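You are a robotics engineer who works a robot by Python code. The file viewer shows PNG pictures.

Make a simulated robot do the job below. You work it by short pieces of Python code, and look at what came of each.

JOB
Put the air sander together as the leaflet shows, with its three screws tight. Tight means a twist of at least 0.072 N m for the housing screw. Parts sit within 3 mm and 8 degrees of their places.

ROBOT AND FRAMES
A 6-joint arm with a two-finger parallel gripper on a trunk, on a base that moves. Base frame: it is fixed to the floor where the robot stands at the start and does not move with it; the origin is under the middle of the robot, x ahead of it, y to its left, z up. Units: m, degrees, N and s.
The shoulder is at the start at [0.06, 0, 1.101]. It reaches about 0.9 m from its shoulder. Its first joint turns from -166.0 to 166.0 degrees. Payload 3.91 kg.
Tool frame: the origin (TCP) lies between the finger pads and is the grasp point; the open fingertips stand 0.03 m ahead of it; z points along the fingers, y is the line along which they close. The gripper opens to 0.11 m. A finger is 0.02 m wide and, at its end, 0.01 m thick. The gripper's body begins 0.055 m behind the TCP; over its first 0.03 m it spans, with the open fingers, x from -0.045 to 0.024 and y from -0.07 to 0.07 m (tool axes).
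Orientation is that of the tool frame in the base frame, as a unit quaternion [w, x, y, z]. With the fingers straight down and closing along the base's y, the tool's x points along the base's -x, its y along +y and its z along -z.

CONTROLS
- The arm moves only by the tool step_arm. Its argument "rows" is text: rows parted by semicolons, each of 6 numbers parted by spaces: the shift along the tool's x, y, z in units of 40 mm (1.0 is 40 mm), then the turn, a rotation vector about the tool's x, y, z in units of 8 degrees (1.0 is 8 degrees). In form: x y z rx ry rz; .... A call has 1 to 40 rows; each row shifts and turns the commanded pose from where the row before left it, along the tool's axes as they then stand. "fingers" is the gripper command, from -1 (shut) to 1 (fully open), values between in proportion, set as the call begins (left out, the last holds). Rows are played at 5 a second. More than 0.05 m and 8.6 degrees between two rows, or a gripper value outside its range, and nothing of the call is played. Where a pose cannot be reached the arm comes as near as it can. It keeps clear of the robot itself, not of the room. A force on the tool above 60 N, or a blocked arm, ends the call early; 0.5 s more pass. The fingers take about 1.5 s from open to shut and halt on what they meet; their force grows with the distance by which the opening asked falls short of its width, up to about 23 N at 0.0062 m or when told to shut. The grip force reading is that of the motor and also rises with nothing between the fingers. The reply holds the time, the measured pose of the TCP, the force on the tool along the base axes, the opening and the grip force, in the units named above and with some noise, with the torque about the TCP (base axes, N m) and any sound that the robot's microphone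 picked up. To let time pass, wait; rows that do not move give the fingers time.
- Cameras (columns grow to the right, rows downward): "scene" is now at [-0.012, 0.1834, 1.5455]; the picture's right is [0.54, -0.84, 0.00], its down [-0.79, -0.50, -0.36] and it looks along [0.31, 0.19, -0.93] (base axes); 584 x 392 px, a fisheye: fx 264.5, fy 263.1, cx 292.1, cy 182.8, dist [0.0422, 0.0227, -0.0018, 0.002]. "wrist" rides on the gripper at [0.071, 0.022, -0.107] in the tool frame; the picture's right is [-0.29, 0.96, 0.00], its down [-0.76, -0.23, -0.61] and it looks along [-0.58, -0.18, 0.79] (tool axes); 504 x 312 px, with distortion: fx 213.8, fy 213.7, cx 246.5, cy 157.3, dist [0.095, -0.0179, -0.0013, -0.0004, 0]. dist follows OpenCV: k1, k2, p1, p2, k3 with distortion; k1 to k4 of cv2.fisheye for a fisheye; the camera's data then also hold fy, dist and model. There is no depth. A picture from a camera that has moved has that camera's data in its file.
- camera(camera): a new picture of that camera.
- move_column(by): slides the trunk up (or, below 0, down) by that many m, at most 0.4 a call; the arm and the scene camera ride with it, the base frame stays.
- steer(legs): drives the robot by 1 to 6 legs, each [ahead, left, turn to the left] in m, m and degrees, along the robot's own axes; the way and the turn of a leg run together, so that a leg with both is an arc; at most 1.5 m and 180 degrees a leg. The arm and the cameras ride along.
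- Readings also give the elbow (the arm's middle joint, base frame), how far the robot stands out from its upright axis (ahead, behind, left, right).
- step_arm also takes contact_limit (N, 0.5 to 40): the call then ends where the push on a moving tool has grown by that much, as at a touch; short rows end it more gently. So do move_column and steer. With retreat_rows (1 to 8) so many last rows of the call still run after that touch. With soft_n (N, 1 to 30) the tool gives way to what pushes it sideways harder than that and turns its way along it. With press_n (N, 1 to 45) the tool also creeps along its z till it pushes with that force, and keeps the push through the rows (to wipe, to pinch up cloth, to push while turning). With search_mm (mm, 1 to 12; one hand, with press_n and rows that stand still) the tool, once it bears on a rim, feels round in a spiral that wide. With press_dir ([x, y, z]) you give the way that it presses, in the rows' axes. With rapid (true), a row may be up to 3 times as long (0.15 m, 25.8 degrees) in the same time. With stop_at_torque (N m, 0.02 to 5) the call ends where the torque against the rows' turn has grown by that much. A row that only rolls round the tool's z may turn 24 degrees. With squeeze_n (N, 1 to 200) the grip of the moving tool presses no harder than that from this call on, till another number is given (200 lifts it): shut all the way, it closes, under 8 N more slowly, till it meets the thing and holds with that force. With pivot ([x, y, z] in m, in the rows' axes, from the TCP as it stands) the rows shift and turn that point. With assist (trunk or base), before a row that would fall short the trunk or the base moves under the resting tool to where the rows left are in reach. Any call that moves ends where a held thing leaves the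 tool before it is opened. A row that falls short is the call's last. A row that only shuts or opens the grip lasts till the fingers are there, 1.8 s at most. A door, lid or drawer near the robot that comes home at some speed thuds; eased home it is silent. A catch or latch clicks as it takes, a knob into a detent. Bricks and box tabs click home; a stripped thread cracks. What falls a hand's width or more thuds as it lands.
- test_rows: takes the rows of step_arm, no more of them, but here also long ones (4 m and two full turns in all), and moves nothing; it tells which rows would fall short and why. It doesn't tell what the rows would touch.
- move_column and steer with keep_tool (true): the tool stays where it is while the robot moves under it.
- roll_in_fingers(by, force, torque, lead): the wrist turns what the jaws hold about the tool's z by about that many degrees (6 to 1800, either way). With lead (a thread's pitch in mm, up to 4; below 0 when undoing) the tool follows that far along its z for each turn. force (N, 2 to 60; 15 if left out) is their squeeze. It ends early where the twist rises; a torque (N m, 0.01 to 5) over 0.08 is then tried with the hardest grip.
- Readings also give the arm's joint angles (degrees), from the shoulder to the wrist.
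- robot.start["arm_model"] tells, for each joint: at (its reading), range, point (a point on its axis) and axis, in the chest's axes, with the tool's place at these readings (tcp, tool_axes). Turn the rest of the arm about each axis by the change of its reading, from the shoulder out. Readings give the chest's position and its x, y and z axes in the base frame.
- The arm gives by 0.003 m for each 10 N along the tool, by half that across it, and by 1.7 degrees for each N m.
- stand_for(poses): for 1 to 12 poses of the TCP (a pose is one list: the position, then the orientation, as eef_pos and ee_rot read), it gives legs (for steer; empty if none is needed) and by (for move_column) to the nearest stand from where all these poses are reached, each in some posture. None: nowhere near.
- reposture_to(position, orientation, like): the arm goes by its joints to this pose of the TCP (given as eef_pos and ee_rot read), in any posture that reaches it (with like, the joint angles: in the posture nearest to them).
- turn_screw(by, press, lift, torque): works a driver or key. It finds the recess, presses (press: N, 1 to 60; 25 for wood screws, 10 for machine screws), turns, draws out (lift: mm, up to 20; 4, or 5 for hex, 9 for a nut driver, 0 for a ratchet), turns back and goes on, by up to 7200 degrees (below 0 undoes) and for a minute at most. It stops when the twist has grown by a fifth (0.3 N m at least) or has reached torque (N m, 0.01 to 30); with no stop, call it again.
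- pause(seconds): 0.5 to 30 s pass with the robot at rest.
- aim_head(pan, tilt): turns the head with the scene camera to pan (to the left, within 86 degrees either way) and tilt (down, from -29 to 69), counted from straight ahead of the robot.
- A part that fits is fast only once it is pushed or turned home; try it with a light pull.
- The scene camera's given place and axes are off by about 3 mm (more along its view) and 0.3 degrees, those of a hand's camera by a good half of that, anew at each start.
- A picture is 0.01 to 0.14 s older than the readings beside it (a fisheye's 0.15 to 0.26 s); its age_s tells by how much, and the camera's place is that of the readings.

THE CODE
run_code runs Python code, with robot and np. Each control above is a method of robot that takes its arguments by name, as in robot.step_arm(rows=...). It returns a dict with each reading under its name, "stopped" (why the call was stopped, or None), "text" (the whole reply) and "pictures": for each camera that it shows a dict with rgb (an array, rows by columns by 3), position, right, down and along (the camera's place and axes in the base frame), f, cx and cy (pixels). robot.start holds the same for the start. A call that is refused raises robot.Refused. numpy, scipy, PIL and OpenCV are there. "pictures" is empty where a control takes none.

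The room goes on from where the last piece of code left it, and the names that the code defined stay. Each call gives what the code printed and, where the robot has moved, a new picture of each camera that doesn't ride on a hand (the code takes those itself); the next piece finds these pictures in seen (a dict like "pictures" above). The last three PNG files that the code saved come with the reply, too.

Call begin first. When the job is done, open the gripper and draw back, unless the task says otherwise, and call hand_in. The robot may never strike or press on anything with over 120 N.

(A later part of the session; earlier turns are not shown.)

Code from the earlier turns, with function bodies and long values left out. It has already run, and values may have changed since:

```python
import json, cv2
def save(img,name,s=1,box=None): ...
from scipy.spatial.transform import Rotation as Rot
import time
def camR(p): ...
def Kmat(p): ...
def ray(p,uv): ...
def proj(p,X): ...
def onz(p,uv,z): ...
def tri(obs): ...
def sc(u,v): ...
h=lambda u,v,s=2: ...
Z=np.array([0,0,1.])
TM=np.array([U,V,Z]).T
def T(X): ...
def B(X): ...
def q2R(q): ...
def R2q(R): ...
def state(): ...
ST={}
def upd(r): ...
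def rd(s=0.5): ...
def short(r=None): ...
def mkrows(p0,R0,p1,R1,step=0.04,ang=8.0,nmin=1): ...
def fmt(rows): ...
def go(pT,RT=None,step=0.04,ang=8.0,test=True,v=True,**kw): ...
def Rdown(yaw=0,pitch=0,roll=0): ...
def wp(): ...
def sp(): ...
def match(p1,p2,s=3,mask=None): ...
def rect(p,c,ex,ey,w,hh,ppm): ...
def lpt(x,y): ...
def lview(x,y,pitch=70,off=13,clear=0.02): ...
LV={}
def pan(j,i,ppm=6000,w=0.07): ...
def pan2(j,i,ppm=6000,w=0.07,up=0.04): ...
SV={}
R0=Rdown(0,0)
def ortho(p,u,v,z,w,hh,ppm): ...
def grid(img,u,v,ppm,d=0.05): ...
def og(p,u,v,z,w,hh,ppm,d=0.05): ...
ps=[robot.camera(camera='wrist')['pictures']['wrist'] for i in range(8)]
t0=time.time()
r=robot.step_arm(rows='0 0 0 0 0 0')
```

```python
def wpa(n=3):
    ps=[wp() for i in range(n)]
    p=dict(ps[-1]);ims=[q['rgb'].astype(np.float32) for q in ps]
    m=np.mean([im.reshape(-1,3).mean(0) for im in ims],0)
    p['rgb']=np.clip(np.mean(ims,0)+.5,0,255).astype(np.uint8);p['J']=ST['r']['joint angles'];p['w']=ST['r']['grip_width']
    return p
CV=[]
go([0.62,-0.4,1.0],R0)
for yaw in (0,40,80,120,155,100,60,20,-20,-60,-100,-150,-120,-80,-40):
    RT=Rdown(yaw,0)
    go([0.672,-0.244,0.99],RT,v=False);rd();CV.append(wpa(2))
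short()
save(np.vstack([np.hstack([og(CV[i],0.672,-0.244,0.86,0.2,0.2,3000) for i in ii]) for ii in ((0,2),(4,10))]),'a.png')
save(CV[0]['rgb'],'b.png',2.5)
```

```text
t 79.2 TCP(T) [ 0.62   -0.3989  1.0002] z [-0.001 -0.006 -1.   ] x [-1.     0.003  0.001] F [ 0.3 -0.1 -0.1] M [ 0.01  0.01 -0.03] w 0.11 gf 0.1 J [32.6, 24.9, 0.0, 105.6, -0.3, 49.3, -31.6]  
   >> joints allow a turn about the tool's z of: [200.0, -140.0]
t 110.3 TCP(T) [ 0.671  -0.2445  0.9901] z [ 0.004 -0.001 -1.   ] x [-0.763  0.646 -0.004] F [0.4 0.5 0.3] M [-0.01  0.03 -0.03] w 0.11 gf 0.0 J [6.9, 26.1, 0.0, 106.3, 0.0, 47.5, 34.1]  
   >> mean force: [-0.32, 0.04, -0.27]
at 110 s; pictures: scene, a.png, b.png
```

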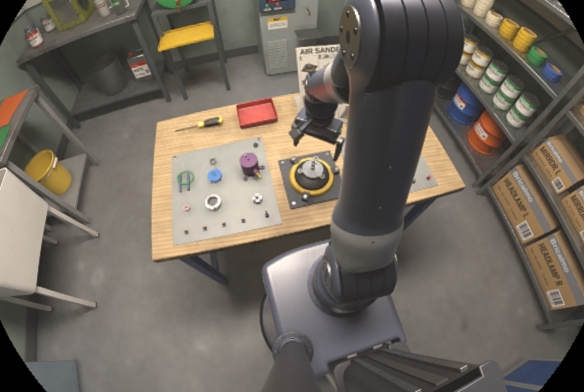

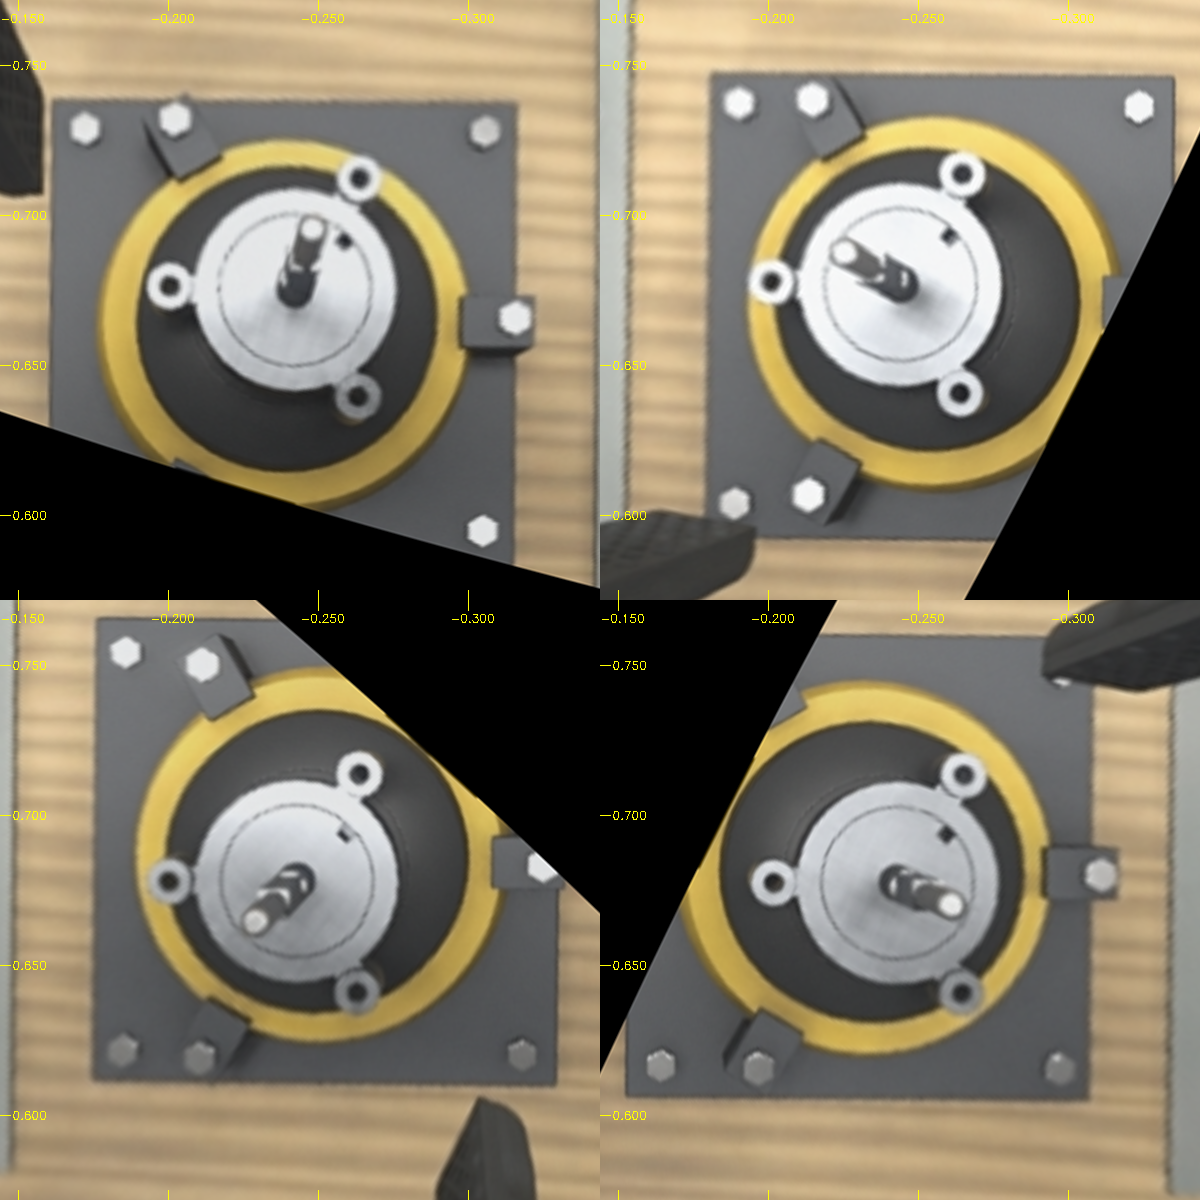

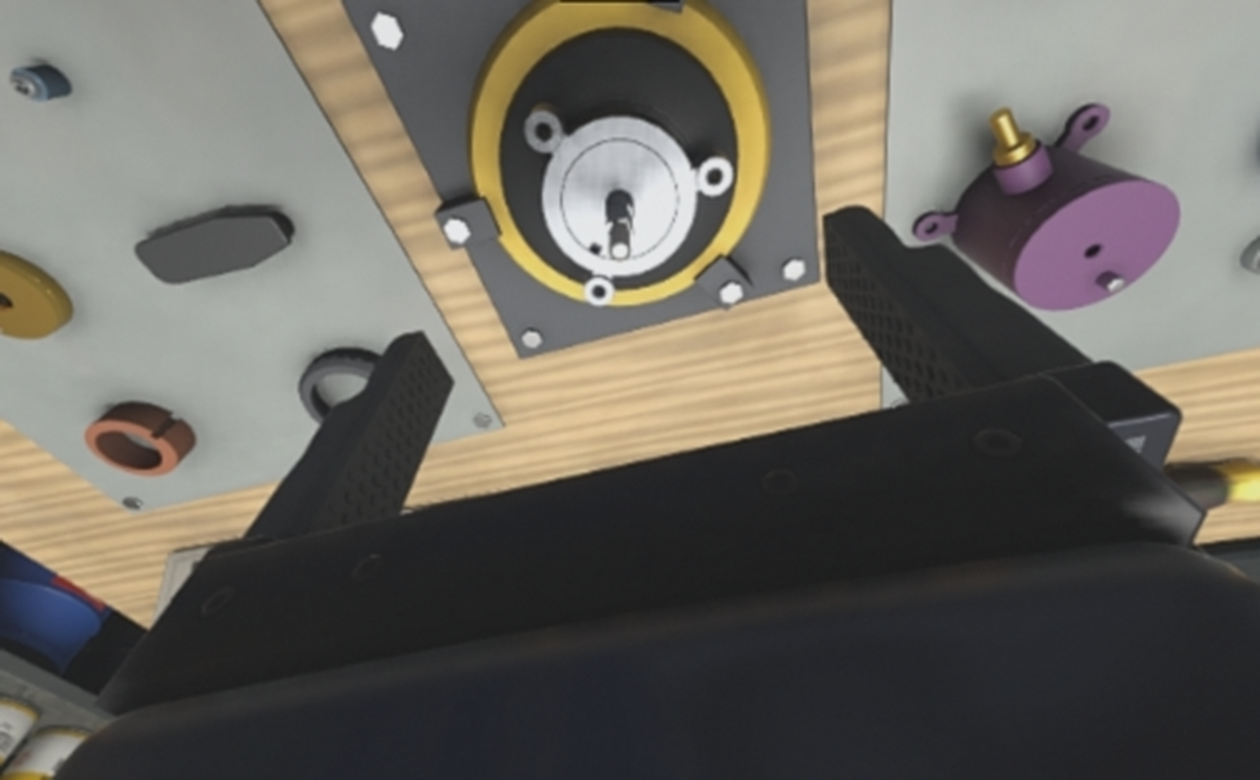

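```python
from scipy.ndimage import map_coordinates, gaussian_filter1d
from scipy.optimize import least_squares
def gray(p,ch=None):
    im=p['rgb'].astype(np.float32)
    return im@np.array(ch if ch is not None else [.3,.5,.2],np.float32)
def edges(p,c,r,pol=-1,angs=None,s=0.002,ch=None,n=41,thr=0.0):
    """edge points of a level circle; pol=-1: brighter inside; 0: any colour edge. returns pts (T), strength"""
    angs=np.radians(np.arange(0,360,6) if angs is None else np.array(angs,float))
    rs=r+np.linspace(-s,s,n)
    D=np.c_[np.cos(angs),np.sin(angs),0*angs]
    G=np.array(c)[None,None]+D[:,None]*rs[None,:,None]
    uv=proj(p,B(G.reshape(-1,3)))
    H,W=p['rgb'].shape[:2]
    ok=((uv[:,0]>1)&(uv[:,0]<W-2)&(uv[:,1]>2.5)&(uv[:,1]<H-2)).reshape(len(angs),n).all(1)
    def prof(g):
        I=map_coordinates(g,[uv[:,1],uv[:,0]],order=3,mode='nearest').reshape(len(angs),n)
        return gaussian_filter1d(I,1.5,axis=1,order=1,mode='nearest')/(rs[1]-rs[0])/1000
    if pol==0: d=np.sqrt(sum(prof(p['rgb'][...,k].astype(np.float32))**2 for k in range(3)))
    else: d=pol*prof(gray(p,ch))
    k=d.argmax(1);ok&=(k>0)&(k<n-1);k=np.clip(k,1,n-2);i=np.arange(len(angs))
    a,b,cc=d[i,k-1],d[i,k],d[i,k+1];off=0.5*(a-cc)/np.minimum(a-2*b+cc,-1e-9)
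    rr=rs[k]+off*(rs[1]-rs[0]);ok&=b>thr
    return (np.array(c)[None]+D*rr[:,None])[ok],b[ok]
def fitcirc(p,c,r,pol=-1,angs=None,s=0.002,ch=None,fixr=False,it=3,thr=5):
    c=np.array(c,float)
    for k in range(it):
        P,w=edges(p,c,r,pol,angs,s if k==0 else max(s*0.6,0.0012) if s>0.0012 else s,ch,thr=thr)
        if len(P)<8: return None
        f=lambda x:(np.hypot(P[:,0]-x[0]/1e3,P[:,1]-x[1]/1e3)-(r if fixr else x[2]/1e3))*1e3
        o=least_squares(f,[c[0]*1e3,c[1]*1e3,r*1e3],loss='cauchy',f_scale=0.25)
        c[:2]=o.x[:2]/1e3
        if not fixr: r=o.x[2]/1e3
    res=f(o.x)
    return dict(c=c,r=r,n=len(P),e=np.median(abs(res)),P=P,inl=(abs(res)<0.4).sum())
def px2T(img_xy,u,v,z,W,H,ppm): return np.array([u-(img_xy[1]+.5-H/2)/ppm,v-(img_xy[0]+.5-W/2)/ppm,z])
idx=(0,2,4,10);off=((0,0),(600,0),(0,600),(600,600))
man={'b1':[(85,128),(739,103),(125,652),None],'b2':[(485,131),(1139,106),None,None],'b3':[(482,530),None,(522,1054),(1060,1068)],'b4':[None,(735,502),(122,1050),(660,1065)],
'c1':[(175,119),(813,100),(202,664),None],'c2':[(515,318),None,(543,866),(1100,874)],'c3':[None,(808,494),(199,1057),(758,1069)],
'l1':[(170,286),(771,282),(170,881),(773,882)],'l2':[(359,178),(962,173),(359,774),(963,774)],'l3':[(358,397),(960,393),(356,992),(962,993)],
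'sh':[(312,229),(844,251),(255,921),(951,904)],'ph':[(344,241),(950,236),(345,833),(946,833)]}
F={}
for n,l in man.items():
    obs=[(CV[i],proj(CV[i],B(px2T(np.array(q)-o,0.672,-0.244,0.86,600,600,3000)))) for q,i,o in zip(l,idx,off) if q]
    X,e=tri(obs);F[n]=T(X);print(n,F[n],e)
```

```text
b1 [ 0.761  -0.1605  0.8024] [np.float64(0.5), np.float64(0.48), np.float64(0.74)]
b2 [ 0.7607 -0.3271  0.8002] [np.float64(0.32), np.float64(0.46)]
b3 [ 0.5946 -0.3246  0.8046] [np.float64(0.86), np.float64(0.69), np.float64(0.6)]
b4 [ 0.597  -0.1608  0.8062] [np.float64(0.41), np.float64(0.6), np.float64(0.5)]
c1 [ 0.7541 -0.1991  0.8217] [np.float64(0.57), np.float64(0.5), np.float64(0.84)]
c2 [ 0.6763 -0.3304  0.824 ] [np.float64(0.47), np.float64(0.5), np.float64(0.54)]
c3 [ 0.603  -0.1992  0.8261] [np.float64(0.44), np.float64(0.71), np.float64(0.56)]
l1 [ 0.6776 -0.2011  0.8594] [np.float64(0.98), np.float64(0.28), np.float64(0.54), np.float64(1.04)]
l2 [ 0.7137 -0.2644  0.8596] [np.float64(0.87), np.float64(0.63), np.float64(0.74), np.float64(0.78)]
l3 [ 0.6406 -0.2638  0.8597] [np.float64(1.2), np.float64(0.39), np.float64(1.07), np.float64(0.95)]
sh [ 0.6775 -0.243   0.9083] [np.float64(1.37), np.float64(0.59), np.float64(0.82), np.float64(1.16)]
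ph [ 0.6936 -0.2597  0.8569] [np.float64(0.82), np.float64(0.53), np.float64(1.03), np.float64(0.87)]
at 110 s; pictures: none, as the robot has not moved
```

```python
rad={'b':0.0048,'c':0.0048,'l':0.0072,'s':0.003}
OBS=[]
for i,p in enumerate(CV):
    for n in F:
        if n=='ph' or n=='sh': continue
        f=fitcirc(p,F[n],rad[n[0]],-1 if n[0]!='l' else 1,s=0.0025) if n[0]!='l' else fitcirc(p,F[n],0.0035,1,s=0.002)
        if f is None or f['n']<55: continue
        if n[0]!='l' and not(0.0043<f['r']<0.0058 and f['e']<0.25): continue
        if n[0]=='l' and not(0.003<f['r']<0.0042 and f['e']<0.2): continue
        OBS.append((i,n,proj(p,B(f['c']))))
print(len(OBS),{n:sum(o[1]==n for o in OBS) for n in F})
RC0=np.mean([p['Rt'].T@camR(p) for p in CV+list(SV.values())+list(LV.values())],0);u_,s_,vt=np.linalg.svd(RC0);RC0=u_@vt
TC0=np.mean([(p['position']-p['tcp'])@p['Rt'] for p in CV+list(SV.values())+list(LV.values())],0);print(TC0,RC0)
def withpose(p,pos,R):
    q=dict(p);q['position']=pos;q['right'],q['down'],q['along']=R[:,0],R[:,1],R[:,2];return q
def corr(p,x,mode):
    if mode=='cam':
        Rt=camR(p)@RC0.T;tp=p['position']-Rt@TC0
    else: Rt=p['Rt'];tp=p['tcp']
    return withpose(p,tp+Rt@(TC0+x[:3]/1e3),Rt@Rot.from_rotvec(np.radians(x[3:6])).as_matrix()@RC0)
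names=[n for n in F if n not in('ph','sh')]
for mode in ('cam','tcp'):
    def res(x):
        cs=[corr(p,x,mode) for p in CV];X={n:x[6+3*k:9+3*k]/1e3 for k,n in enumerate(names)}
        return np.concatenate([proj(cs[i],B(X[n]))-uv for i,n,uv in OBS]+[x[:3]*0.1,x[3:6]*1])
    o=least_squares(res,np.r_[np.zeros(6),np.concatenate([F[n]*1e3 for n in names])],loss='soft_l1',f_scale=0.3)
    e=o.fun[:-6].reshape(-1,2);print(mode,o.x[:6],e.std(0))
    print(np.array([e[[k for k,ob in enumerate(OBS) if ob[0]==i]].mean(0) for i in range(len(CV))]).T.round(2))
    print({n:o.x[6+3*k:9+3*k].round(1) for k,n in enumerate(names)})
```

```text
48 {'b1': 1, 'b2': 0, 'b3': 0, 'b4': 0, 'c1': 0, 'c2': 0, 'c3': 2, 'l1': 15, 'l2': 15, 'l3': 15, 'sh': 0, 'ph': 0}
[ 0.0716  0.0221 -0.1072] [[-0.2905 -0.7596 -0.5819]
 [ 0.9569 -0.2306 -0.1767]
 [ 0.0001 -0.6081  0.7938]]
cam [19.2975  4.9779  1.1036 -0.1412 -0.0188 -0.0804] [0.4523 0.4264]
[[-0.01  0.03 -0.03 -0.12  0.39 -0.78  0.06  0.25  0.24  1.33 -0.29  0.23 -0.3  -0.27 -0.17]
 [ 1.36 -0.4  -0.09  0.24 -0.28 -0.02  0.21 -0.42 -0.07  0.05 -0.5   0.03  0.14  0.13  0.2 ]]
{'b1': array([1013.1,  -79.4,  275.3]), 'b2': array([1507.5,  389.8,  440.4]), 'b3': array([ 241. , -432.4, 1737.4]), 'b4': array([  36.6, -663.7,  773.3]), 'c1': array([598.8, 289.9, 914. ]), 'c2': array([ 999.4,  187.2, 1162.5]), 'c3': array([ 584.4, -186.6,  752. ]), 'l1': array([ 679.3, -189.8,  795.9]), 'l2': array([ 724.8, -270.1,  796. ]), 'l3': array([ 632.5, -269.4,  796. ])}
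tcp [ 8.7287  1.1693 -0.5314 -0.253   0.0118  0.0875] [0.4404 0.511 ]
[[ 0.9  -0.32 -0.08 -0.1  -0.12 -0.64  0.35  0.42  0.13  0.19 -0.83 -0.23 -0.37  0.43  0.16]
 [-0.23 -0.36 -0.12 -0.12 -0.44  0.02 -0.49  0.06  0.69 -0.28  0.12  0.77  1.33  0.07  0.26]]
{'b1': array([1504.8,   42.5, -675.5]), 'b2': array([-28.9, 263.6,  47.9]), 'b3': array([ 235.4,  501.8, 1557.7]), 'b4': array([ 380.5, -672.3, 1211.8]), 'c1': array([ 599.2,  507. , -374.3]), 'c2': array([ 1600. , -1497.3,  2162.1]), 'c3': array([ 593.5, -193.2,  791.1]), 'l1': array([ 678.8, -196.1,  830.8]), 'l2': array([ 719.2, -267.7,  830.5]), 'l3': array([ 636.9, -266.7,  830.6])}
at 110 s; pictures: none, as the robot has not moved
```

```python
JC=np.array([0.6773,-0.2431,0.86])
rng=np.random.default_rng(0)
plan=[(0,0,0,0.16,(0.05,0)),(0,0,0,0.13,(-0.06,0.03)),(0,20,0,0.14,(0,0)),(0,-25,0,0.14,(0,0)),(0,0,22,0.14,(0,0)),(0,0,-22,0.14,(0,0)),
(60,-25,0,0.14,(0,0)),(90,20,0,0.14,(0,0)),(90,0,0,0.19,(0,0.04)),(90,0,0,0.10,(0,0)),(140,0,0,0.10,(0,0)),(45,0,0,0.10,(0,0)),(0,0,0,0.10,(0,0)),(-45,0,0,0.10,(0,0)),(-90,0,0,0.10,(0,0)),(-90,-25,0,0.14,(0,0)),(-90,20,0,0.14,(0,0)),(-140,0,0,0.10,(0,0)),(-90,0,0,0.2,(0.03,0)),(0,0,0,0.22,(0,0))]
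for yaw,pi,ro,d,(du,dv) in plan:
    RT=Rdown(yaw,pi,ro)
    try: go(JC-RT[:,2]*d+[du,dv,0]+RT[:,0]*0.01,RT,v=False)
    except RuntimeError: continue
    rd();CV.append(wpa(2))
short()
for n in ('b1','b2','c1','c2','l1'):
    f=fitcirc(CV[0],F[n],0.0048 if n!='l1' else 0.0035,-1 if n!='l1' else 1,s=0.0025);print(n,f['c'],f['r'],f['e'],f['n'])
```

```text
t 154.5 TCP(T) [ 0.6675 -0.2451  1.0803] z [ 0.01   0.002 -1.   ] x [-1.    -0.001 -0.01 ] F [-0.2 -1.2  0. ] M [-0.01  0.02  0.01] w 0.11 gf 0.1 J [7.1, 15.7, 0.0, 100.9, 0.1, 63.0, -6.4]  
   >> mean force: [0.03, 0.44, -0.13]
b1 [ 0.7602 -0.1607  0.8024] 0.005943219426767375 0.11891294810150668 60
b2 [ 0.7603 -0.3272  0.8002] 0.005886898480335432 0.09450503085761978 60
c1 [ 0.7534 -0.1995  0.8217] 0.005943248574371307 0.14194092185960658 60
c2 [ 0.676  -0.3302  0.824 ] 0.006009291848014712 0.13679943988390963 60
l1 [ 0.6768 -0.2006  0.8594] 0.003360223847537485 0.06163584960418539 60
at 154 s; pictures: scene
```

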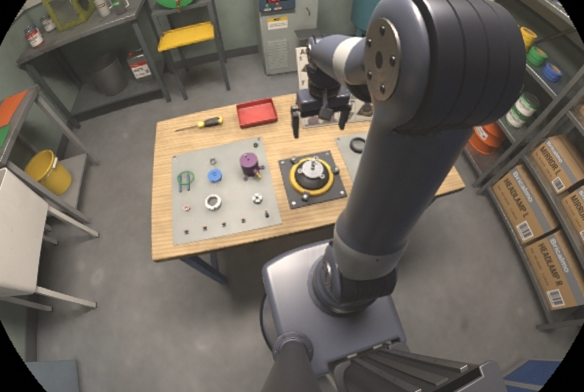

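```python
def getobs(views):
    O=[]
    for i,p in enumerate(views):
        for n in names:
            f=fitcirc(p,F[n],0.0059,-1,s=0.003) if n[0]!='l' else fitcirc(p,F[n],0.0034,1,s=0.002)
            if f is None or f['n']<55: continue
            if n[0]!='l' and not(0.0053<f['r']<0.0064 and f['e']<0.22): continue
            if n[0]=='l' and not(0.003<f['r']<0.004 and f['e']<0.15): continue
            O.append((i,n,proj(p,B(f['c']))))
    return O
OBS=getobs(CV)
print(len(OBS),{n:sum(o[1]==n for o in OBS) for n in F})
SOL={}
for mode in ('cam','tcp'):
    def res(x):
        cs=[corr(p,x,mode) for p in CV];X={n:x[6+3*k:9+3*k]/1e3 for k,n in enumerate(names)}
        return np.concatenate([proj(cs[i],B(X[n]))-uv for i,n,uv in OBS]+[x[:3]*0.1,x[3:6]*1])
    o=least_squares(res,np.r_[np.zeros(6),np.concatenate([F[n]*1e3 for n in names])],loss='soft_l1',f_scale=0.5)
    e=o.fun[:-6].reshape(-1,2);print(mode,o.x[:6],e.std(0));SOL[mode]=o.x
    print(np.array([e[[k for k,ob in enumerate(OBS) if ob[0]==i]].mean(0) for i in range(len(CV))]).T.round(1))
    print({n:o.x[6+3*k:9+3*k].round(1).tolist() for k,n in enumerate(names)})
```

```text
244 {'b1': 20, 'b2': 24, 'b3': 17, 'b4': 14, 'c1': 28, 'c2': 23, 'c3': 20, 'l1': 34, 'l2': 32, 'l3': 32, 'sh': 0, 'ph': 0}
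cam [-0.1456 -0.1658  1.5678 -0.009  -0.3044  0.219 ] [0.428  0.4591]
[[-0.2  0.2  0.4 -0.2  0.8 -0.5  0.3  0.4  0.5  0.9 -0.5  0.4 -0.6 -0.6 -0.  -0.6 -0.1  0.1  0.1  0.6 -0.2 -0.  -0.2  0.1 -0.3 -0.1 -0.2 -0.4 -0.1  0.3 -0.4
  -0.3  0.5  0.1 -0.3]
 [ 0.8 -0.7  0.1  0.3  0.1 -0.5  0.6 -0.8 -0.5 -0.3 -0.5 -0.1  0.2 -0.3 -0.2  0.6  0.2 -0.2 -0.2  0.1  0.3  0.1 -0.2  0.1  0.2 -0.6 -0.2  0.4  0.3 -0.4  0.7
   0.9  0.2 -0.5  0.8]]
{'b1': [758.6, -163.4, 810.0], 'b2': [756.8, -324.9, 809.7], 'b3': [595.5, -322.6, 810.0], 'b4': [597.8, -161.8, 810.7], 'c1': [751.4, -201.3, 829.5], 'c2': [676.0, -328.4, 829.4], 'c3': [603.7, -199.4, 829.2], 'l1': [677.5, -201.9, 863.5], 'l2': [712.5, -264.2, 863.7], 'l3': [641.0, -263.3, 863.7]}
tcp [ 0.8047 -0.6183  2.6151  0.1892 -0.6103 -0.438 ] [0.4966 0.6198]
[[ 0.7 -0.5 -0.2 -0.4 -0.2 -0.6  0.2  0.3  0.2  0.1 -0.7 -0.1 -0.4  0.7  0.3  0.8 -0.1 -0.7  0.1 -0.9  0.6 -0.1  0.4 -0.4  0.2  0.6 -0.3  0.6 -0.4  0.6  0.4
  -0.3 -0.3  0.2 -0.6]
 [-0.3 -0.2  0.  -0.3 -0.4 -0.3 -0.2  0.2  1.1 -0.2  0.2  0.6  1.4  0.1  0.4  0.5  0.6 -0.7 -0.3 -0.6 -0.4 -0.1  1.   0.7  0.6  0.4 -0.4 -1.3 -0.1 -0.9 -0.3
   0.2  0.2  0.8 -0.6]]
{'b1': [757.4, -163.8, 812.6], 'b2': [757.9, -324.0, 811.4], 'b3': [597.8, -323.6, 811.9], 'b4': [597.6, -163.2, 812.0], 'c1': [751.1, -201.2, 831.1], 'c2': [677.7, -328.6, 830.6], 'c3': [603.7, -200.6, 830.0], 'l1': [677.6, -202.4, 864.3], 'l2': [713.3, -264.4, 863.9], 'l3': [641.9, -264.1, 864.2]}
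at 154 s; pictures: none, as the robot has not moved
```

```python
def toolpose(p,mode):
    if mode=='cam':
        Rt=camR(p)@RC0.T;u_,s_,vt=np.linalg.svd(Rt);Rt=u_@vt;return p['position']-Rt@TC0,Rt
    return p['tcp'],p['Rt']
TP=[(toolpose(p,'cam'),toolpose(p,'tcp')) for p in CV]
N=len(CV);byimg=[[k for k,ob in enumerate(OBS) if ob[0]==i] for i in range(N)]
def camfrom(p,tp,Rt,x,intr=None):
    q=withpose(p,tp+Rt@(TC0+x[:3]/1e3),Rt@Rot.from_rotvec(np.radians(x[3:6])).as_matrix()@RC0)
    if intr is not None:
        q['f']=p['f']+intr[0];q['fy']=p['fy']+intr[1];q['cx']=p['cx']+intr[2];q['cy']=p['cy']+intr[3];q['dist']=p['dist']+np.r_[intr[4]*0.01,intr[5]*0.01,0,0,0]
    return q
dif=np.array([np.r_[(b[0]-a[0])*1e3,np.degrees(Rot.from_matrix(b[1]@a[1].T).as_rotvec())] for a,b in TP])
print('tcp-cam',dif.mean(0),dif.std(0))
def res(x,useintr,parts=False):
    he=x[:6];intr=x[6:12];X=x[12:42].reshape(10,3)/1e3;D=x[42:].reshape(N,6)
    out=[]
    for i in range(N):
        tp,Rt=TP[i][0]
        q=camfrom(CV[i],tp+D[i,:3]/1e3,Rot.from_rotvec(np.radians(D[i,3:])).as_matrix()@Rt,he,intr if useintr else None)
        ks=byimg[i]
        out.append((proj(q,B(X[[names.index(OBS[k][1]) for k in ks]]))-np.array([OBS[k][2] for k in ks])).ravel())
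    e=np.concatenate(out)
    if parts: return e,D
    sg=np.r_[[0.5]*3,[0.08]*3]
    return np.r_[e/0.12,(D/sg).ravel(),((D-dif)/sg).ravel(),he[:3]/2,he[3:]/0.25,intr/np.array([1,1,1,1,.5,.5])]
for ui in (False,True):
    x0=np.r_[SOL['cam'][:6],np.zeros(6),SOL['cam'][6:],np.zeros(6*N)]
    o=least_squares(res,x0,args=(ui,),loss='soft_l1',f_scale=2,max_nfev=12)
    e,D=res(o.x,ui,True);print(ui,o.x[:6],o.x[6:12],e.std(),o.cost);print(' cam err',D.std(0),'tcp err',(D-dif).std(0))
    print({n:o.x[12+3*k:15+3*k].round(1).tolist() for k,n in enumerate(names)});SOL[ui]=o.x
```

```text
tcp-cam [ 0.6334  0.0051  0.5855  0.0078 -0.0041 -0.0324] [0.8181 0.932  0.8852 0.0814 0.0751 0.0898]
False [-1.119  -0.57    1.9852  0.0015 -0.2167  0.1271] [ 0. -0.  0.  0.  0. -0.] 0.06252816666965781 231.9928414340542
 cam err [0.5319 0.4721 0.4839 0.0378 0.0384 0.052 ] tcp err [0.5285 0.6872 0.5906 0.0573 0.0514 0.0558]
{'b1': [758.3, -164.1, 811.2], 'b2': [756.6, -324.4, 811.1], 'b3': [596.5, -322.6, 811.1], 'b4': [598.2, -162.4, 811.2], 'c1': [751.5, -201.6, 830.2], 'c2': [676.5, -328.4, 830.1], 'c3': [604.2, -199.9, 830.1], 'l1': [677.7, -202.3, 864.5], 'l2': [712.6, -264.3, 864.5], 'l3': [641.5, -263.5, 864.4]}
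True [-1.0623 -0.672   2.2357  0.0639 -0.1974  0.1453] [-0.3579 -0.2341 -0.3861 -0.2196 -0.2913  0.0046] 0.0569154826233199 221.25723140239091
 cam err [0.5329 0.4686 0.4898 0.0367 0.0376 0.0524] tcp err [0.5242 0.695  0.5916 0.0581 0.0508 0.054 ]
{'b1': [758.4, -163.9, 811.2], 'b2': [756.9, -324.6, 810.9], 'b3': [596.3, -322.8, 810.9], 'b4': [598.0, -162.2, 811.1], 'c1': [751.6, -201.5, 830.2], 'c2': [676.5, -328.6, 830.0], 'c3': [604.0, -199.9, 830.1], 'l1': [677.7, -202.2, 864.5], 'l2': [712.7, -264.3, 864.5], 'l3': [641.5, -263.5, 864.4]}
at 154 s; pictures: none, as the robot has not moved
```

```python
HE=SOL[False][:6].copy()
FX={n:SOL[False][12+3*k:15+3*k]/1e3 for k,n in enumerate(names)}
def fused(p):
    (a,Ra),(b,Rb)=toolpose(p,'cam'),toolpose(p,'tcp')
    return 0.58*a+0.42*b,Rot.from_rotvec(0.35*Rot.from_matrix(Rb@Ra.T).as_rotvec()).as_matrix()@Ra
def setpose(p,tp,Rt):
    q=camfrom(p,tp,Rt,HE);q['TP']=T(tp);q['TR']=TM.T@Rt;return q
def cal(p):
    raw=p.get('raw',p);q=setpose(raw,*fused(raw));q['raw']=raw;return q
def featobs(q,use=None):
    O=[]
    for n in (use or names):
        f=fitcirc(q,FX[n],0.0057,-1,s=0.0025) if n[0]!='l' else fitcirc(q,FX[n],0.0033,1,s=0.002)
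        if f is None or f['n']<55: continue
        if n[0]!='l' and not(0.0052<f['r']<0.0063 and f['e']<0.22): continue
        if n[0]=='l' and not(0.003<f['r']<0.0039 and f['e']<0.15): continue
        if np.linalg.norm(f['c']-FX[n])>0.003: continue
        O.append((n,proj(q,B(f['c']))))
    return O
def locate(p,use=None,v=False):
    raw=p.get('raw',p);tp,Rt=fused(raw);q=setpose(raw,tp,Rt);O=featobs(q,use)
    if not O: q['raw']=raw;q['O']=[];return q
    X=B(np.array([FX[n] for n,_ in O]));uv=np.array([u for _,u in O])
    mk=lambda x:setpose(raw,tp+x[:3]/1e3,Rot.from_rotvec(np.radians(x[3:])).as_matrix()@Rt)
    o=least_squares(lambda x:np.r_[(proj(mk(x),X)-uv).ravel()/0.1,x[:3]/0.45,x[3:]/0.06],np.zeros(6),loss='soft_l1',f_scale=2)
    q=mk(o.x);q['raw']=raw;q['O']=[n for n,_ in O];q['e']=(proj(q,X)-uv).std();q['d']=o.x
    if v: print('loc',q['O'],'e %.2f'%q['e'],o.x.round(2))
    return q
go([0.677,-0.243,0.97],R0)
def rep(tag):
    q=locate(wpa(1));a=T(toolpose(q['raw'],'cam')[0]);b=T(ST['p'])
    rv=np.degrees(Rot.from_matrix(q['TR']@R0.T).as_rotvec())
    print(tag,'true',(q['TP']*1e3).round(2),rv.round(2),'cam-true',((a-q['TP'])*1e3).round(2),'tcp-true',((b-q['TP'])*1e3).round(2),len(q['O']),'%.2f'%q['e'],T(ST['r']['chest position']))
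rep('start');rd();rep('pause')
for row in ['0 0 0 0 0 0']*2+['0.005 0 0 0 0 0']*4+['-0.005 0 0 0 0 0']*3+['0 0.025 0 0 0 0']*3+['0 -0.025 0 0 0 0']*3+['0 0 0.25 0 0 0','0 0 -0.25 0 0 0','0.5 0 0 0 0 0','-0.5 0 0 0 0 0']:
    upd(robot.step_arm(rows=row));rep(row)
```

```text
t 155.6 TCP(T) [ 0.6773 -0.2451  0.971 ] z [-0.001  0.003 -1.   ] x [-1.    -0.001  0.001] F [-0.3 -0.4 -0.9] M [ 0.01 -0.02  0.  ] w 0.11 gf 0.1 J [6.7, 29.3, 0.0, 106.0, 0.2, 44.9, -6.1]  
   >> joints allow a turn about the tool's z of: [170.0, -160.0]
start true [ 676.61 -244.34  971.06] [ 0.14  0.06 -0.04] cam-true [-0.14 -0.92  0.04] tcp-true [ 0.69 -0.76 -0.06] 7 0.05 [ 0.2511 -0.2091  1.1036]
pause true [ 677.22 -243.95  970.66] [ 0.13  0.07 -0.01] cam-true [-0.27 -0.05  0.33] tcp-true [ 0.84 -0.66  0.04] 7 0.05 [ 0.2512 -0.2091  1.1036]
0 0 0 0 0 0 true [ 677.2  -243.98  970.68] [ 0.14  0.07 -0.02] cam-true [-0.26 -0.01  0.3 ] tcp-true [ 0.85 -0.63  0.02] 7 0.05 [ 0.2512 -0.2091  1.1036]
0 0 0 0 0 0 true [ 677.22 -244.01  970.66] [ 0.14  0.07 -0.01] cam-true [-0.21 -0.06  0.42] tcp-true [ 0.84 -0.6   0.04] 7 0.04 [ 0.2512 -0.2091  1.1036]
0.005 0 0 0 0 0 true [ 676.62 -244.42  970.38] [ 0.17  0.12 -0.02] cam-true [0.77 0.65 0.85] tcp-true [ 1.   -0.29  0.42] 7 0.05 [ 0.2512 -0.2091  1.1036]
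0.005 0 0 0 0 0 true [ 676.59 -244.46  970.42] [ 0.17  0.12 -0.02] cam-true [0.81 0.68 0.92] tcp-true [ 0.95 -0.31  0.38] 7 0.04 [ 0.2512 -0.2091  1.1036]
0.005 0 0 0 0 0 true [ 675.94 -244.81  969.98] [ 0.14  0.12 -0.04] cam-true [ 0.45 -0.09 -0.06] tcp-true [0.01 0.41 0.52] 7 0.04 [ 0.2512 -0.2091  1.1036]
0.005 0 0 0 0 0 true [ 675.6  -244.2   969.53] [ 0.11  0.11 -0.07] cam-true [-0.04 -0.45 -0.66] tcp-true [0.31 0.16 0.57] 7 0.05 [ 0.2512 -0.2091  1.1036]
-0.005 0 0 0 0 0 true [ 675.57 -244.17  969.52] [ 0.12  0.12 -0.05] cam-true [-0.16 -0.46 -0.65] tcp-true [0.34 0.13 0.58] 7 0.05 [ 0.2512 -0.2091  1.1036]
-0.005 0 0 0 0 0 true [ 675.56 -244.2   969.49] [ 0.11  0.12 -0.06] cam-true [-0.09 -0.51 -0.64] tcp-true [0.35 0.16 0.61] 7 0.04 [ 0.2512 -0.2091  1.1036]
-0.005 0 0 0 0 0 true [ 675.58 -244.21  969.51] [ 0.12  0.12 -0.07] cam-true [-0.11 -0.49 -0.65] tcp-true [0.33 0.17 0.59] 7 0.05 [ 0.2512 -0.2091  1.1036]
0 0.025 0 0 0 0 true [ 675.61 -244.23  969.55] [ 0.13  0.14 -0.08] cam-true [-0.13 -0.48 -0.69] tcp-true [0.3  0.19 0.55] 7 0.05 [ 0.2512 -0.2091  1.1036]
0 0.025 0 0 0 0 true [ 676.46 -242.81  969.11] [ 0.11  0.16 -0.02] cam-true [-0.17  0.49 -0.55] tcp-true [ 0.77 -0.15  0.29] 7 0.05 [ 0.2512 -0.2091  1.1036]
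0 0.025 0 0 0 0 true [ 675.91 -242.05  969.14] [ 0.13  0.13 -0.05] cam-true [-0.75  0.51  0.28] tcp-true [-0.43 -0.67 -0.64] 7 0.05 [ 0.2512 -0.2091  1.1036]
0 -0.025 0 0 0 0 true [ 676.29 -243.25  969.29] [ 0.13  0.1  -0.02] cam-true [ 1.37 -0.25  0.55] tcp-true [ 1.33 -0.04 -0.69] 7 0.04 [ 0.2512 -0.2091  1.1036]
0 -0.025 0 0 0 0 true [ 676.37 -244.2   968.8 ] [ 0.16  0.14 -0.03] cam-true [-1.62  0.51  0.39] tcp-true [ 0.29 -0.13  1.5 ] 7 0.04 [ 0.2513 -0.2092  1.1036]
0 -0.025 0 0 0 0 true [ 676.14 -244.85  968.83] [ 0.13  0.16 -0.08] cam-true [ 1.45 -0.11  0.98] tcp-true [ 0.2  -0.66  0.57] 7 0.04 [ 0.2512 -0.2091  1.1036]
0 0 0.25 0 0 0 true [ 675.99 -245.45  958.48] [ 0.2   0.15 -0.05] cam-true [-1.23  1.34  0.51] tcp-true [-0.22  0.    0.12] 7 0.05 [ 0.2513 -0.2092  1.1036]
0 0 -0.25 0 0 0 true [ 676.1  -244.74  969.74] [ 0.13  0.06 -0.04] cam-true [ 0.02 -0.57  0.19] tcp-true [-0.32 -1.35  0.36] 7 0.05 [ 0.2511 -0.2091  1.1036]
0.5 0 0 0 0 0 true [ 656.02 -244.15  970.99] [ 0.09  0.06 -0.07] cam-true [-0.28  1.06 -0.49] tcp-true [-0.03 -1.63  1.01] 8 0.06 [ 0.2511 -0.2091  1.1036]
-0.5 0 0 0 0 0 true [ 675.95 -245.69  968.98] [ 0.09  0.2  -0.05] cam-true [ 0.89 -0.58 -0.14] tcp-true [-0.41  0.05 -0.38] 7 0.03 [ 0.2513 -0.2091  1.1036]
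at 165 s; pictures: scene
```

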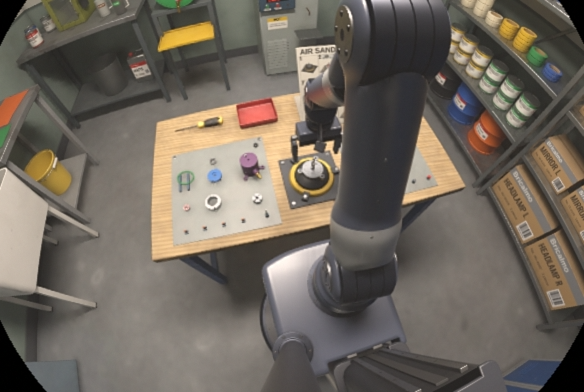

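```python
CVL=[locate(p) for p in CV]
print([ (len(q['O']),round(q['e'],2)) for q in CVL])
JC=np.mean([FX[n] for n in('l1','l2','l3')],0);print(JC,[ (np.hypot(*(FX[n]-JC)[:2]).round(4),np.degrees(np.arctan2(*(FX[n]-JC)[1::-1])).round(2)) for n in('l1','l2','l3')])
def mcirc(views,c,r,pol=-1,s=0.002,ch=None,angs=None,fixz=False,fixr=False,it=3,thr=5,v=True,angf=None):
    """fit one level circle (centre, z, r) to edges in many views"""
    x=np.r_[c,r].astype(float)*1e3
    for k in range(it):
        RA=[]
        for q in views:
            an=angf(q,x[:3]/1e3) if angf else angs
            P,w=edges(q,x[:3]/1e3,x[3]/1e3,pol,an,s if k==0 else max(min(s,0.0012),0.6*s),ch,thr=thr)
            if len(P): o_=T(q['position']);RA.append(np.c_[np.tile(o_,(len(P),1)),P-o_])
        RA=np.vstack(RA)*1e3
        z0,r0=x[2],x[3]
        def f(y):
            z=z0 if fixz else y[2];rr=r0 if fixr else y[3]
            Q=RA[:,:3]+RA[:,3:]*((z-RA[:,2])/RA[:,5])[:,None]
            return np.hypot(Q[:,0]-y[0],Q[:,1]-y[1])-rr
        o=least_squares(f,x,loss='cauchy',f_scale=0.2);x=o.x.copy()
        if fixz:x[2]=z0
        if fixr:x[3]=r0
    e=f(x)
    if v: print('circle c',x[:3].round(2),'r %.2f'%x[3],'n',len(e),'med %.2f'%np.median(abs(e)))
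    return x[:3]/1e3,x[3]/1e3
mcirc(CVL,[*JC[:2],0.8615],0.033)
mcirc(CVL,[*JC[:2],0.8615],0.0248,pol=-1,s=0.001)
mcirc(CVL,[*JC[:2],0.8615],0.0252,pol=1,s=0.001)
mcirc(CVL,[*JC[:2],0.911],0.003,s=0.002)
mcirc(CVL,FX['l1'],0.007)
mcirc(CVL,FX['l1'],0.0033,1)
mcirc(CVL,[0.6933,-0.2595,0.8615],0.0025,1)
def side(q,c,w,hh,ppm):
    d=np.array(c)-T(q['position']);d[2]=0;d/=np.linalg.norm(d)
    return rect(q,c,np.cross(d,Z),Z,w,hh,ppm)
def gside(q,c,w,hh,ppm,d=0.01):
    img=side(q,c,w,hh,ppm).copy();H,W=img.shape[:2]
    for zz in np.arange(np.ceil((c[2]-hh/2)/d)*d,c[2]+hh/2,d):
        y=int(round(H/2-(zz-c[2])*ppm-.5));cv2.line(img,(0,y),(10,y),(255,255,0),1);cv2.line(img,(W//2-3,y),(W//2+3,y),(255,0,0),1);cv2.putText(img,'%.3f'%zz,(12,y+4),0,0.38,(255,255,0),1)
    for xx in np.arange(-np.floor(w/2/d)*d,w/2,d):
        x=int(round(W/2+xx*ppm-.5));cv2.line(img,(x,H-8),(x,H),(255,255,0),1)
    return img
save(np.hstack([gside(CVL[i],[*JC[:2],0.885],0.04,0.08,8000) for i in (17,22,31,27)]),'a.png')
save(np.hstack([og(CVL[i],*JC[:2],0.8615,0.1,0.1,6000,0.01) for i in (24,29)]),'b.png')
```

```text
[(8, np.float64(0.04)), (9, np.float64(0.05)), (8, np.float64(0.06)), (7, np.float64(0.04)), (8, np.float64(0.06)), (7, np.float64(0.04)), (8, np.float64(0.06)), (7, np.float64(0.03)), (8, np.float64(0.07)), (7, np.float64(0.04)), (5, np.float64(0.06)), (7, np.float64(0.1)), (8, np.float64(0.06)), (8, np.float64(0.06)), (8, np.float64(0.05)), (5, np.float64(0.04)), (9, np.float64(0.07)), (3, np.float64(0.06)), (8, np.float64(0.07)), (7, np.float64(0.05)), (3, np.float64(0.04)), (7, np.float64(0.05)), (5, np.float64(0.05)), (6, np.float64(0.06)), (7, np.float64(0.06)), (8, np.float64(0.06)), (9, np.float64(0.08)), (7, np.float64(0.06)), (8, np.float64(0.03)), (8, np.float64(0.05)),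 (9, np.float64(0.05)), (3, np.float64(0.04)), (4, np.float64(0.02)), (8, np.float64(0.07)), (5, np.float64(0.07))]
[ 0.6773 -0.2434  0.8645] [(np.float64(0.0411), np.float64(89.4)), (np.float64(0.0411), np.float64(-30.65)), (np.float64(0.041), np.float64(-150.63))]
circle c [ 677.28 -243.37  861.72] r 33.13 n 2038 med 0.09
circle c [ 677.28 -243.36  861.3 ] r 24.29 n 1979 med 0.10
circle c [ 677.28 -243.36  861.77] r 25.76 n 2057 med 0.11
circle c [ 677.4  -243.32  911.24] r 2.79 n 2087 med 0.13
circle c [ 677.72 -202.22  864.55] r 7.28 n 2047 med 0.15
circle c [ 677.73 -202.3   864.49] r 3.19 n 2077 med 0.09
circle c [ 693.17 -259.59  861.44] r 2.60 n 2030 med 0.18
at 165 s; pictures: a.png, b.png
```

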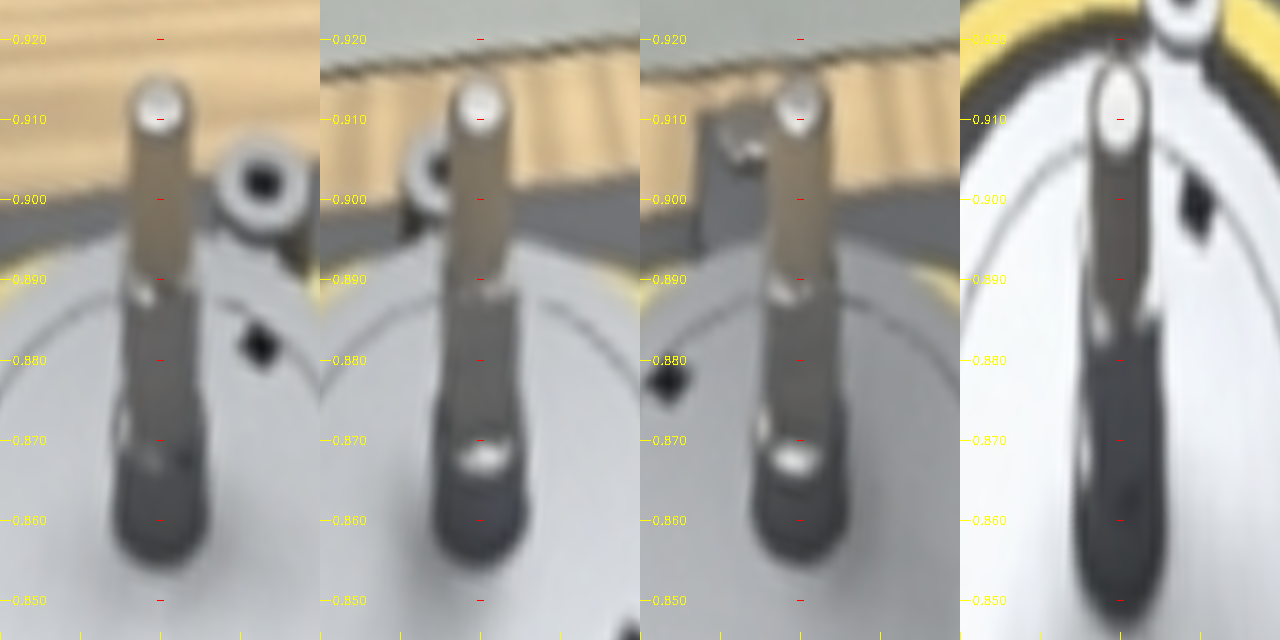

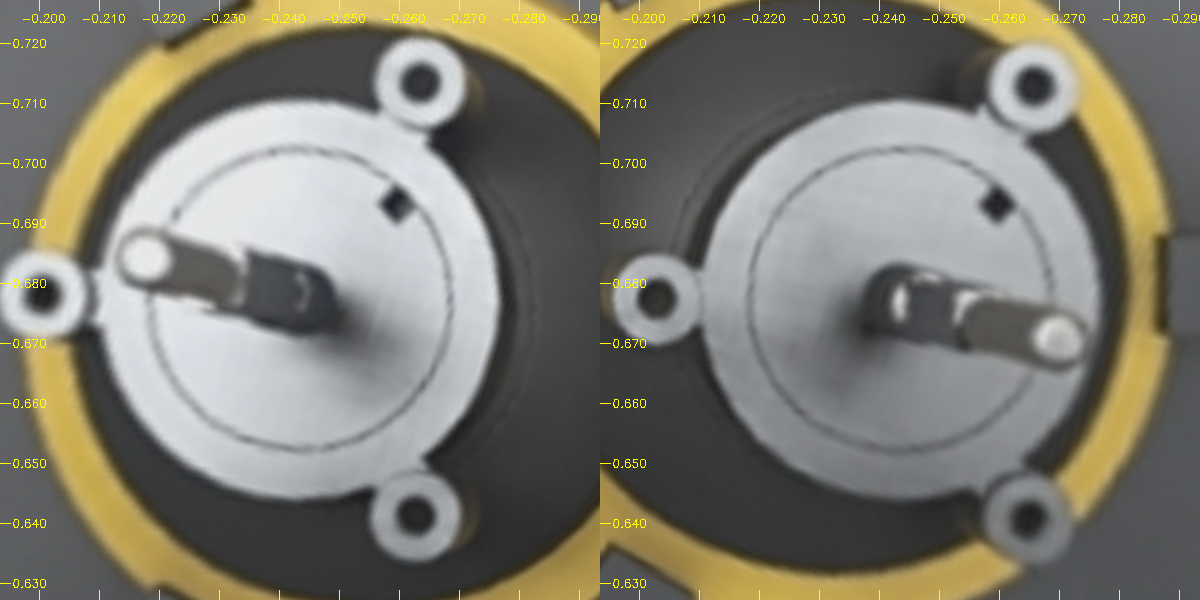

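```python
JC=np.array([0.6773,-0.24335,0.8616])
AP=dict(pin=(0.577,-0.071),rotor=(0.638,-0.052),v4=(0.58,0.007),v2=(0.58,0.13),cyl=(0.657,0.09),rb=(0.667,0.185),oring=(0.777,0.178),rear=(0.761,0.075),b1=(0.826,0.077),spacer=(0.857,-0.085),hous=(0.757,-0.052))
PV={}
def look(u,v,z,yaw,pitch=0,n=2,back=0.012):
    RT=Rdown(yaw,pitch)
    go(np.array([u,v,z])+RT[:,0]*back*np.array([1,1,0]),RT,v=False);rd();return cal(wpa(n))
def yawnow(): 
    x=T(ST['R'][:,0]);return np.degrees(np.arctan2(-x[1],-x[0]))
t0=time.time()
go([0.6,-0.12,0.97],R0,v=False)
order=[-80,20,120]
for n,(u,v) in AP.items():
    z=0.935 if n!='hous' else 0.96
    if n=='hous': go(np.r_[T(ST['p'])[:2],z],v=False)
    PV[n]=[look(u,v,z,y) for y in order];order=order[::-1]
short();print(time.time()-t0)
save(np.vstack([np.hstack([og(q,*AP[n],0.81,0.07,0.07,5000,0.02) for q in PV[n]]) for n in ('pin','rotor','v4')]),'a.png')
save(np.vstack([np.hstack([og(q,*AP[n],0.81,0.07,0.07,5000,0.02) for q in PV[n]]) for n in ('b1','rb','spacer')]),'b.png')
save(np.vstack([np.hstack([og(q,*AP[n],0.81,0.09,0.09,4000,0.02) for q in PV[n]]) for n in ('cyl','oring','rear')]),'c.png')
```

```text
t 264.8 TCP(T) [ 0.7648 -0.0631  0.9588] z [ 0.003  0.002 -1.   ] x [ 0.498 -0.867 -0.   ] F [ 0.5 -0.1  0. ] M [-0.01 -0.06  0.01] w 0.11 gf 0.0 J [-16.8, 42.5, 0.0, 84.8, 0.1, 52.5, -102.3]  
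   >> mean force: [-0.35, -0.05, -0.14]
97.05417561531067
at 265 s; pictures: scene, a.png, b.png, c.png
```

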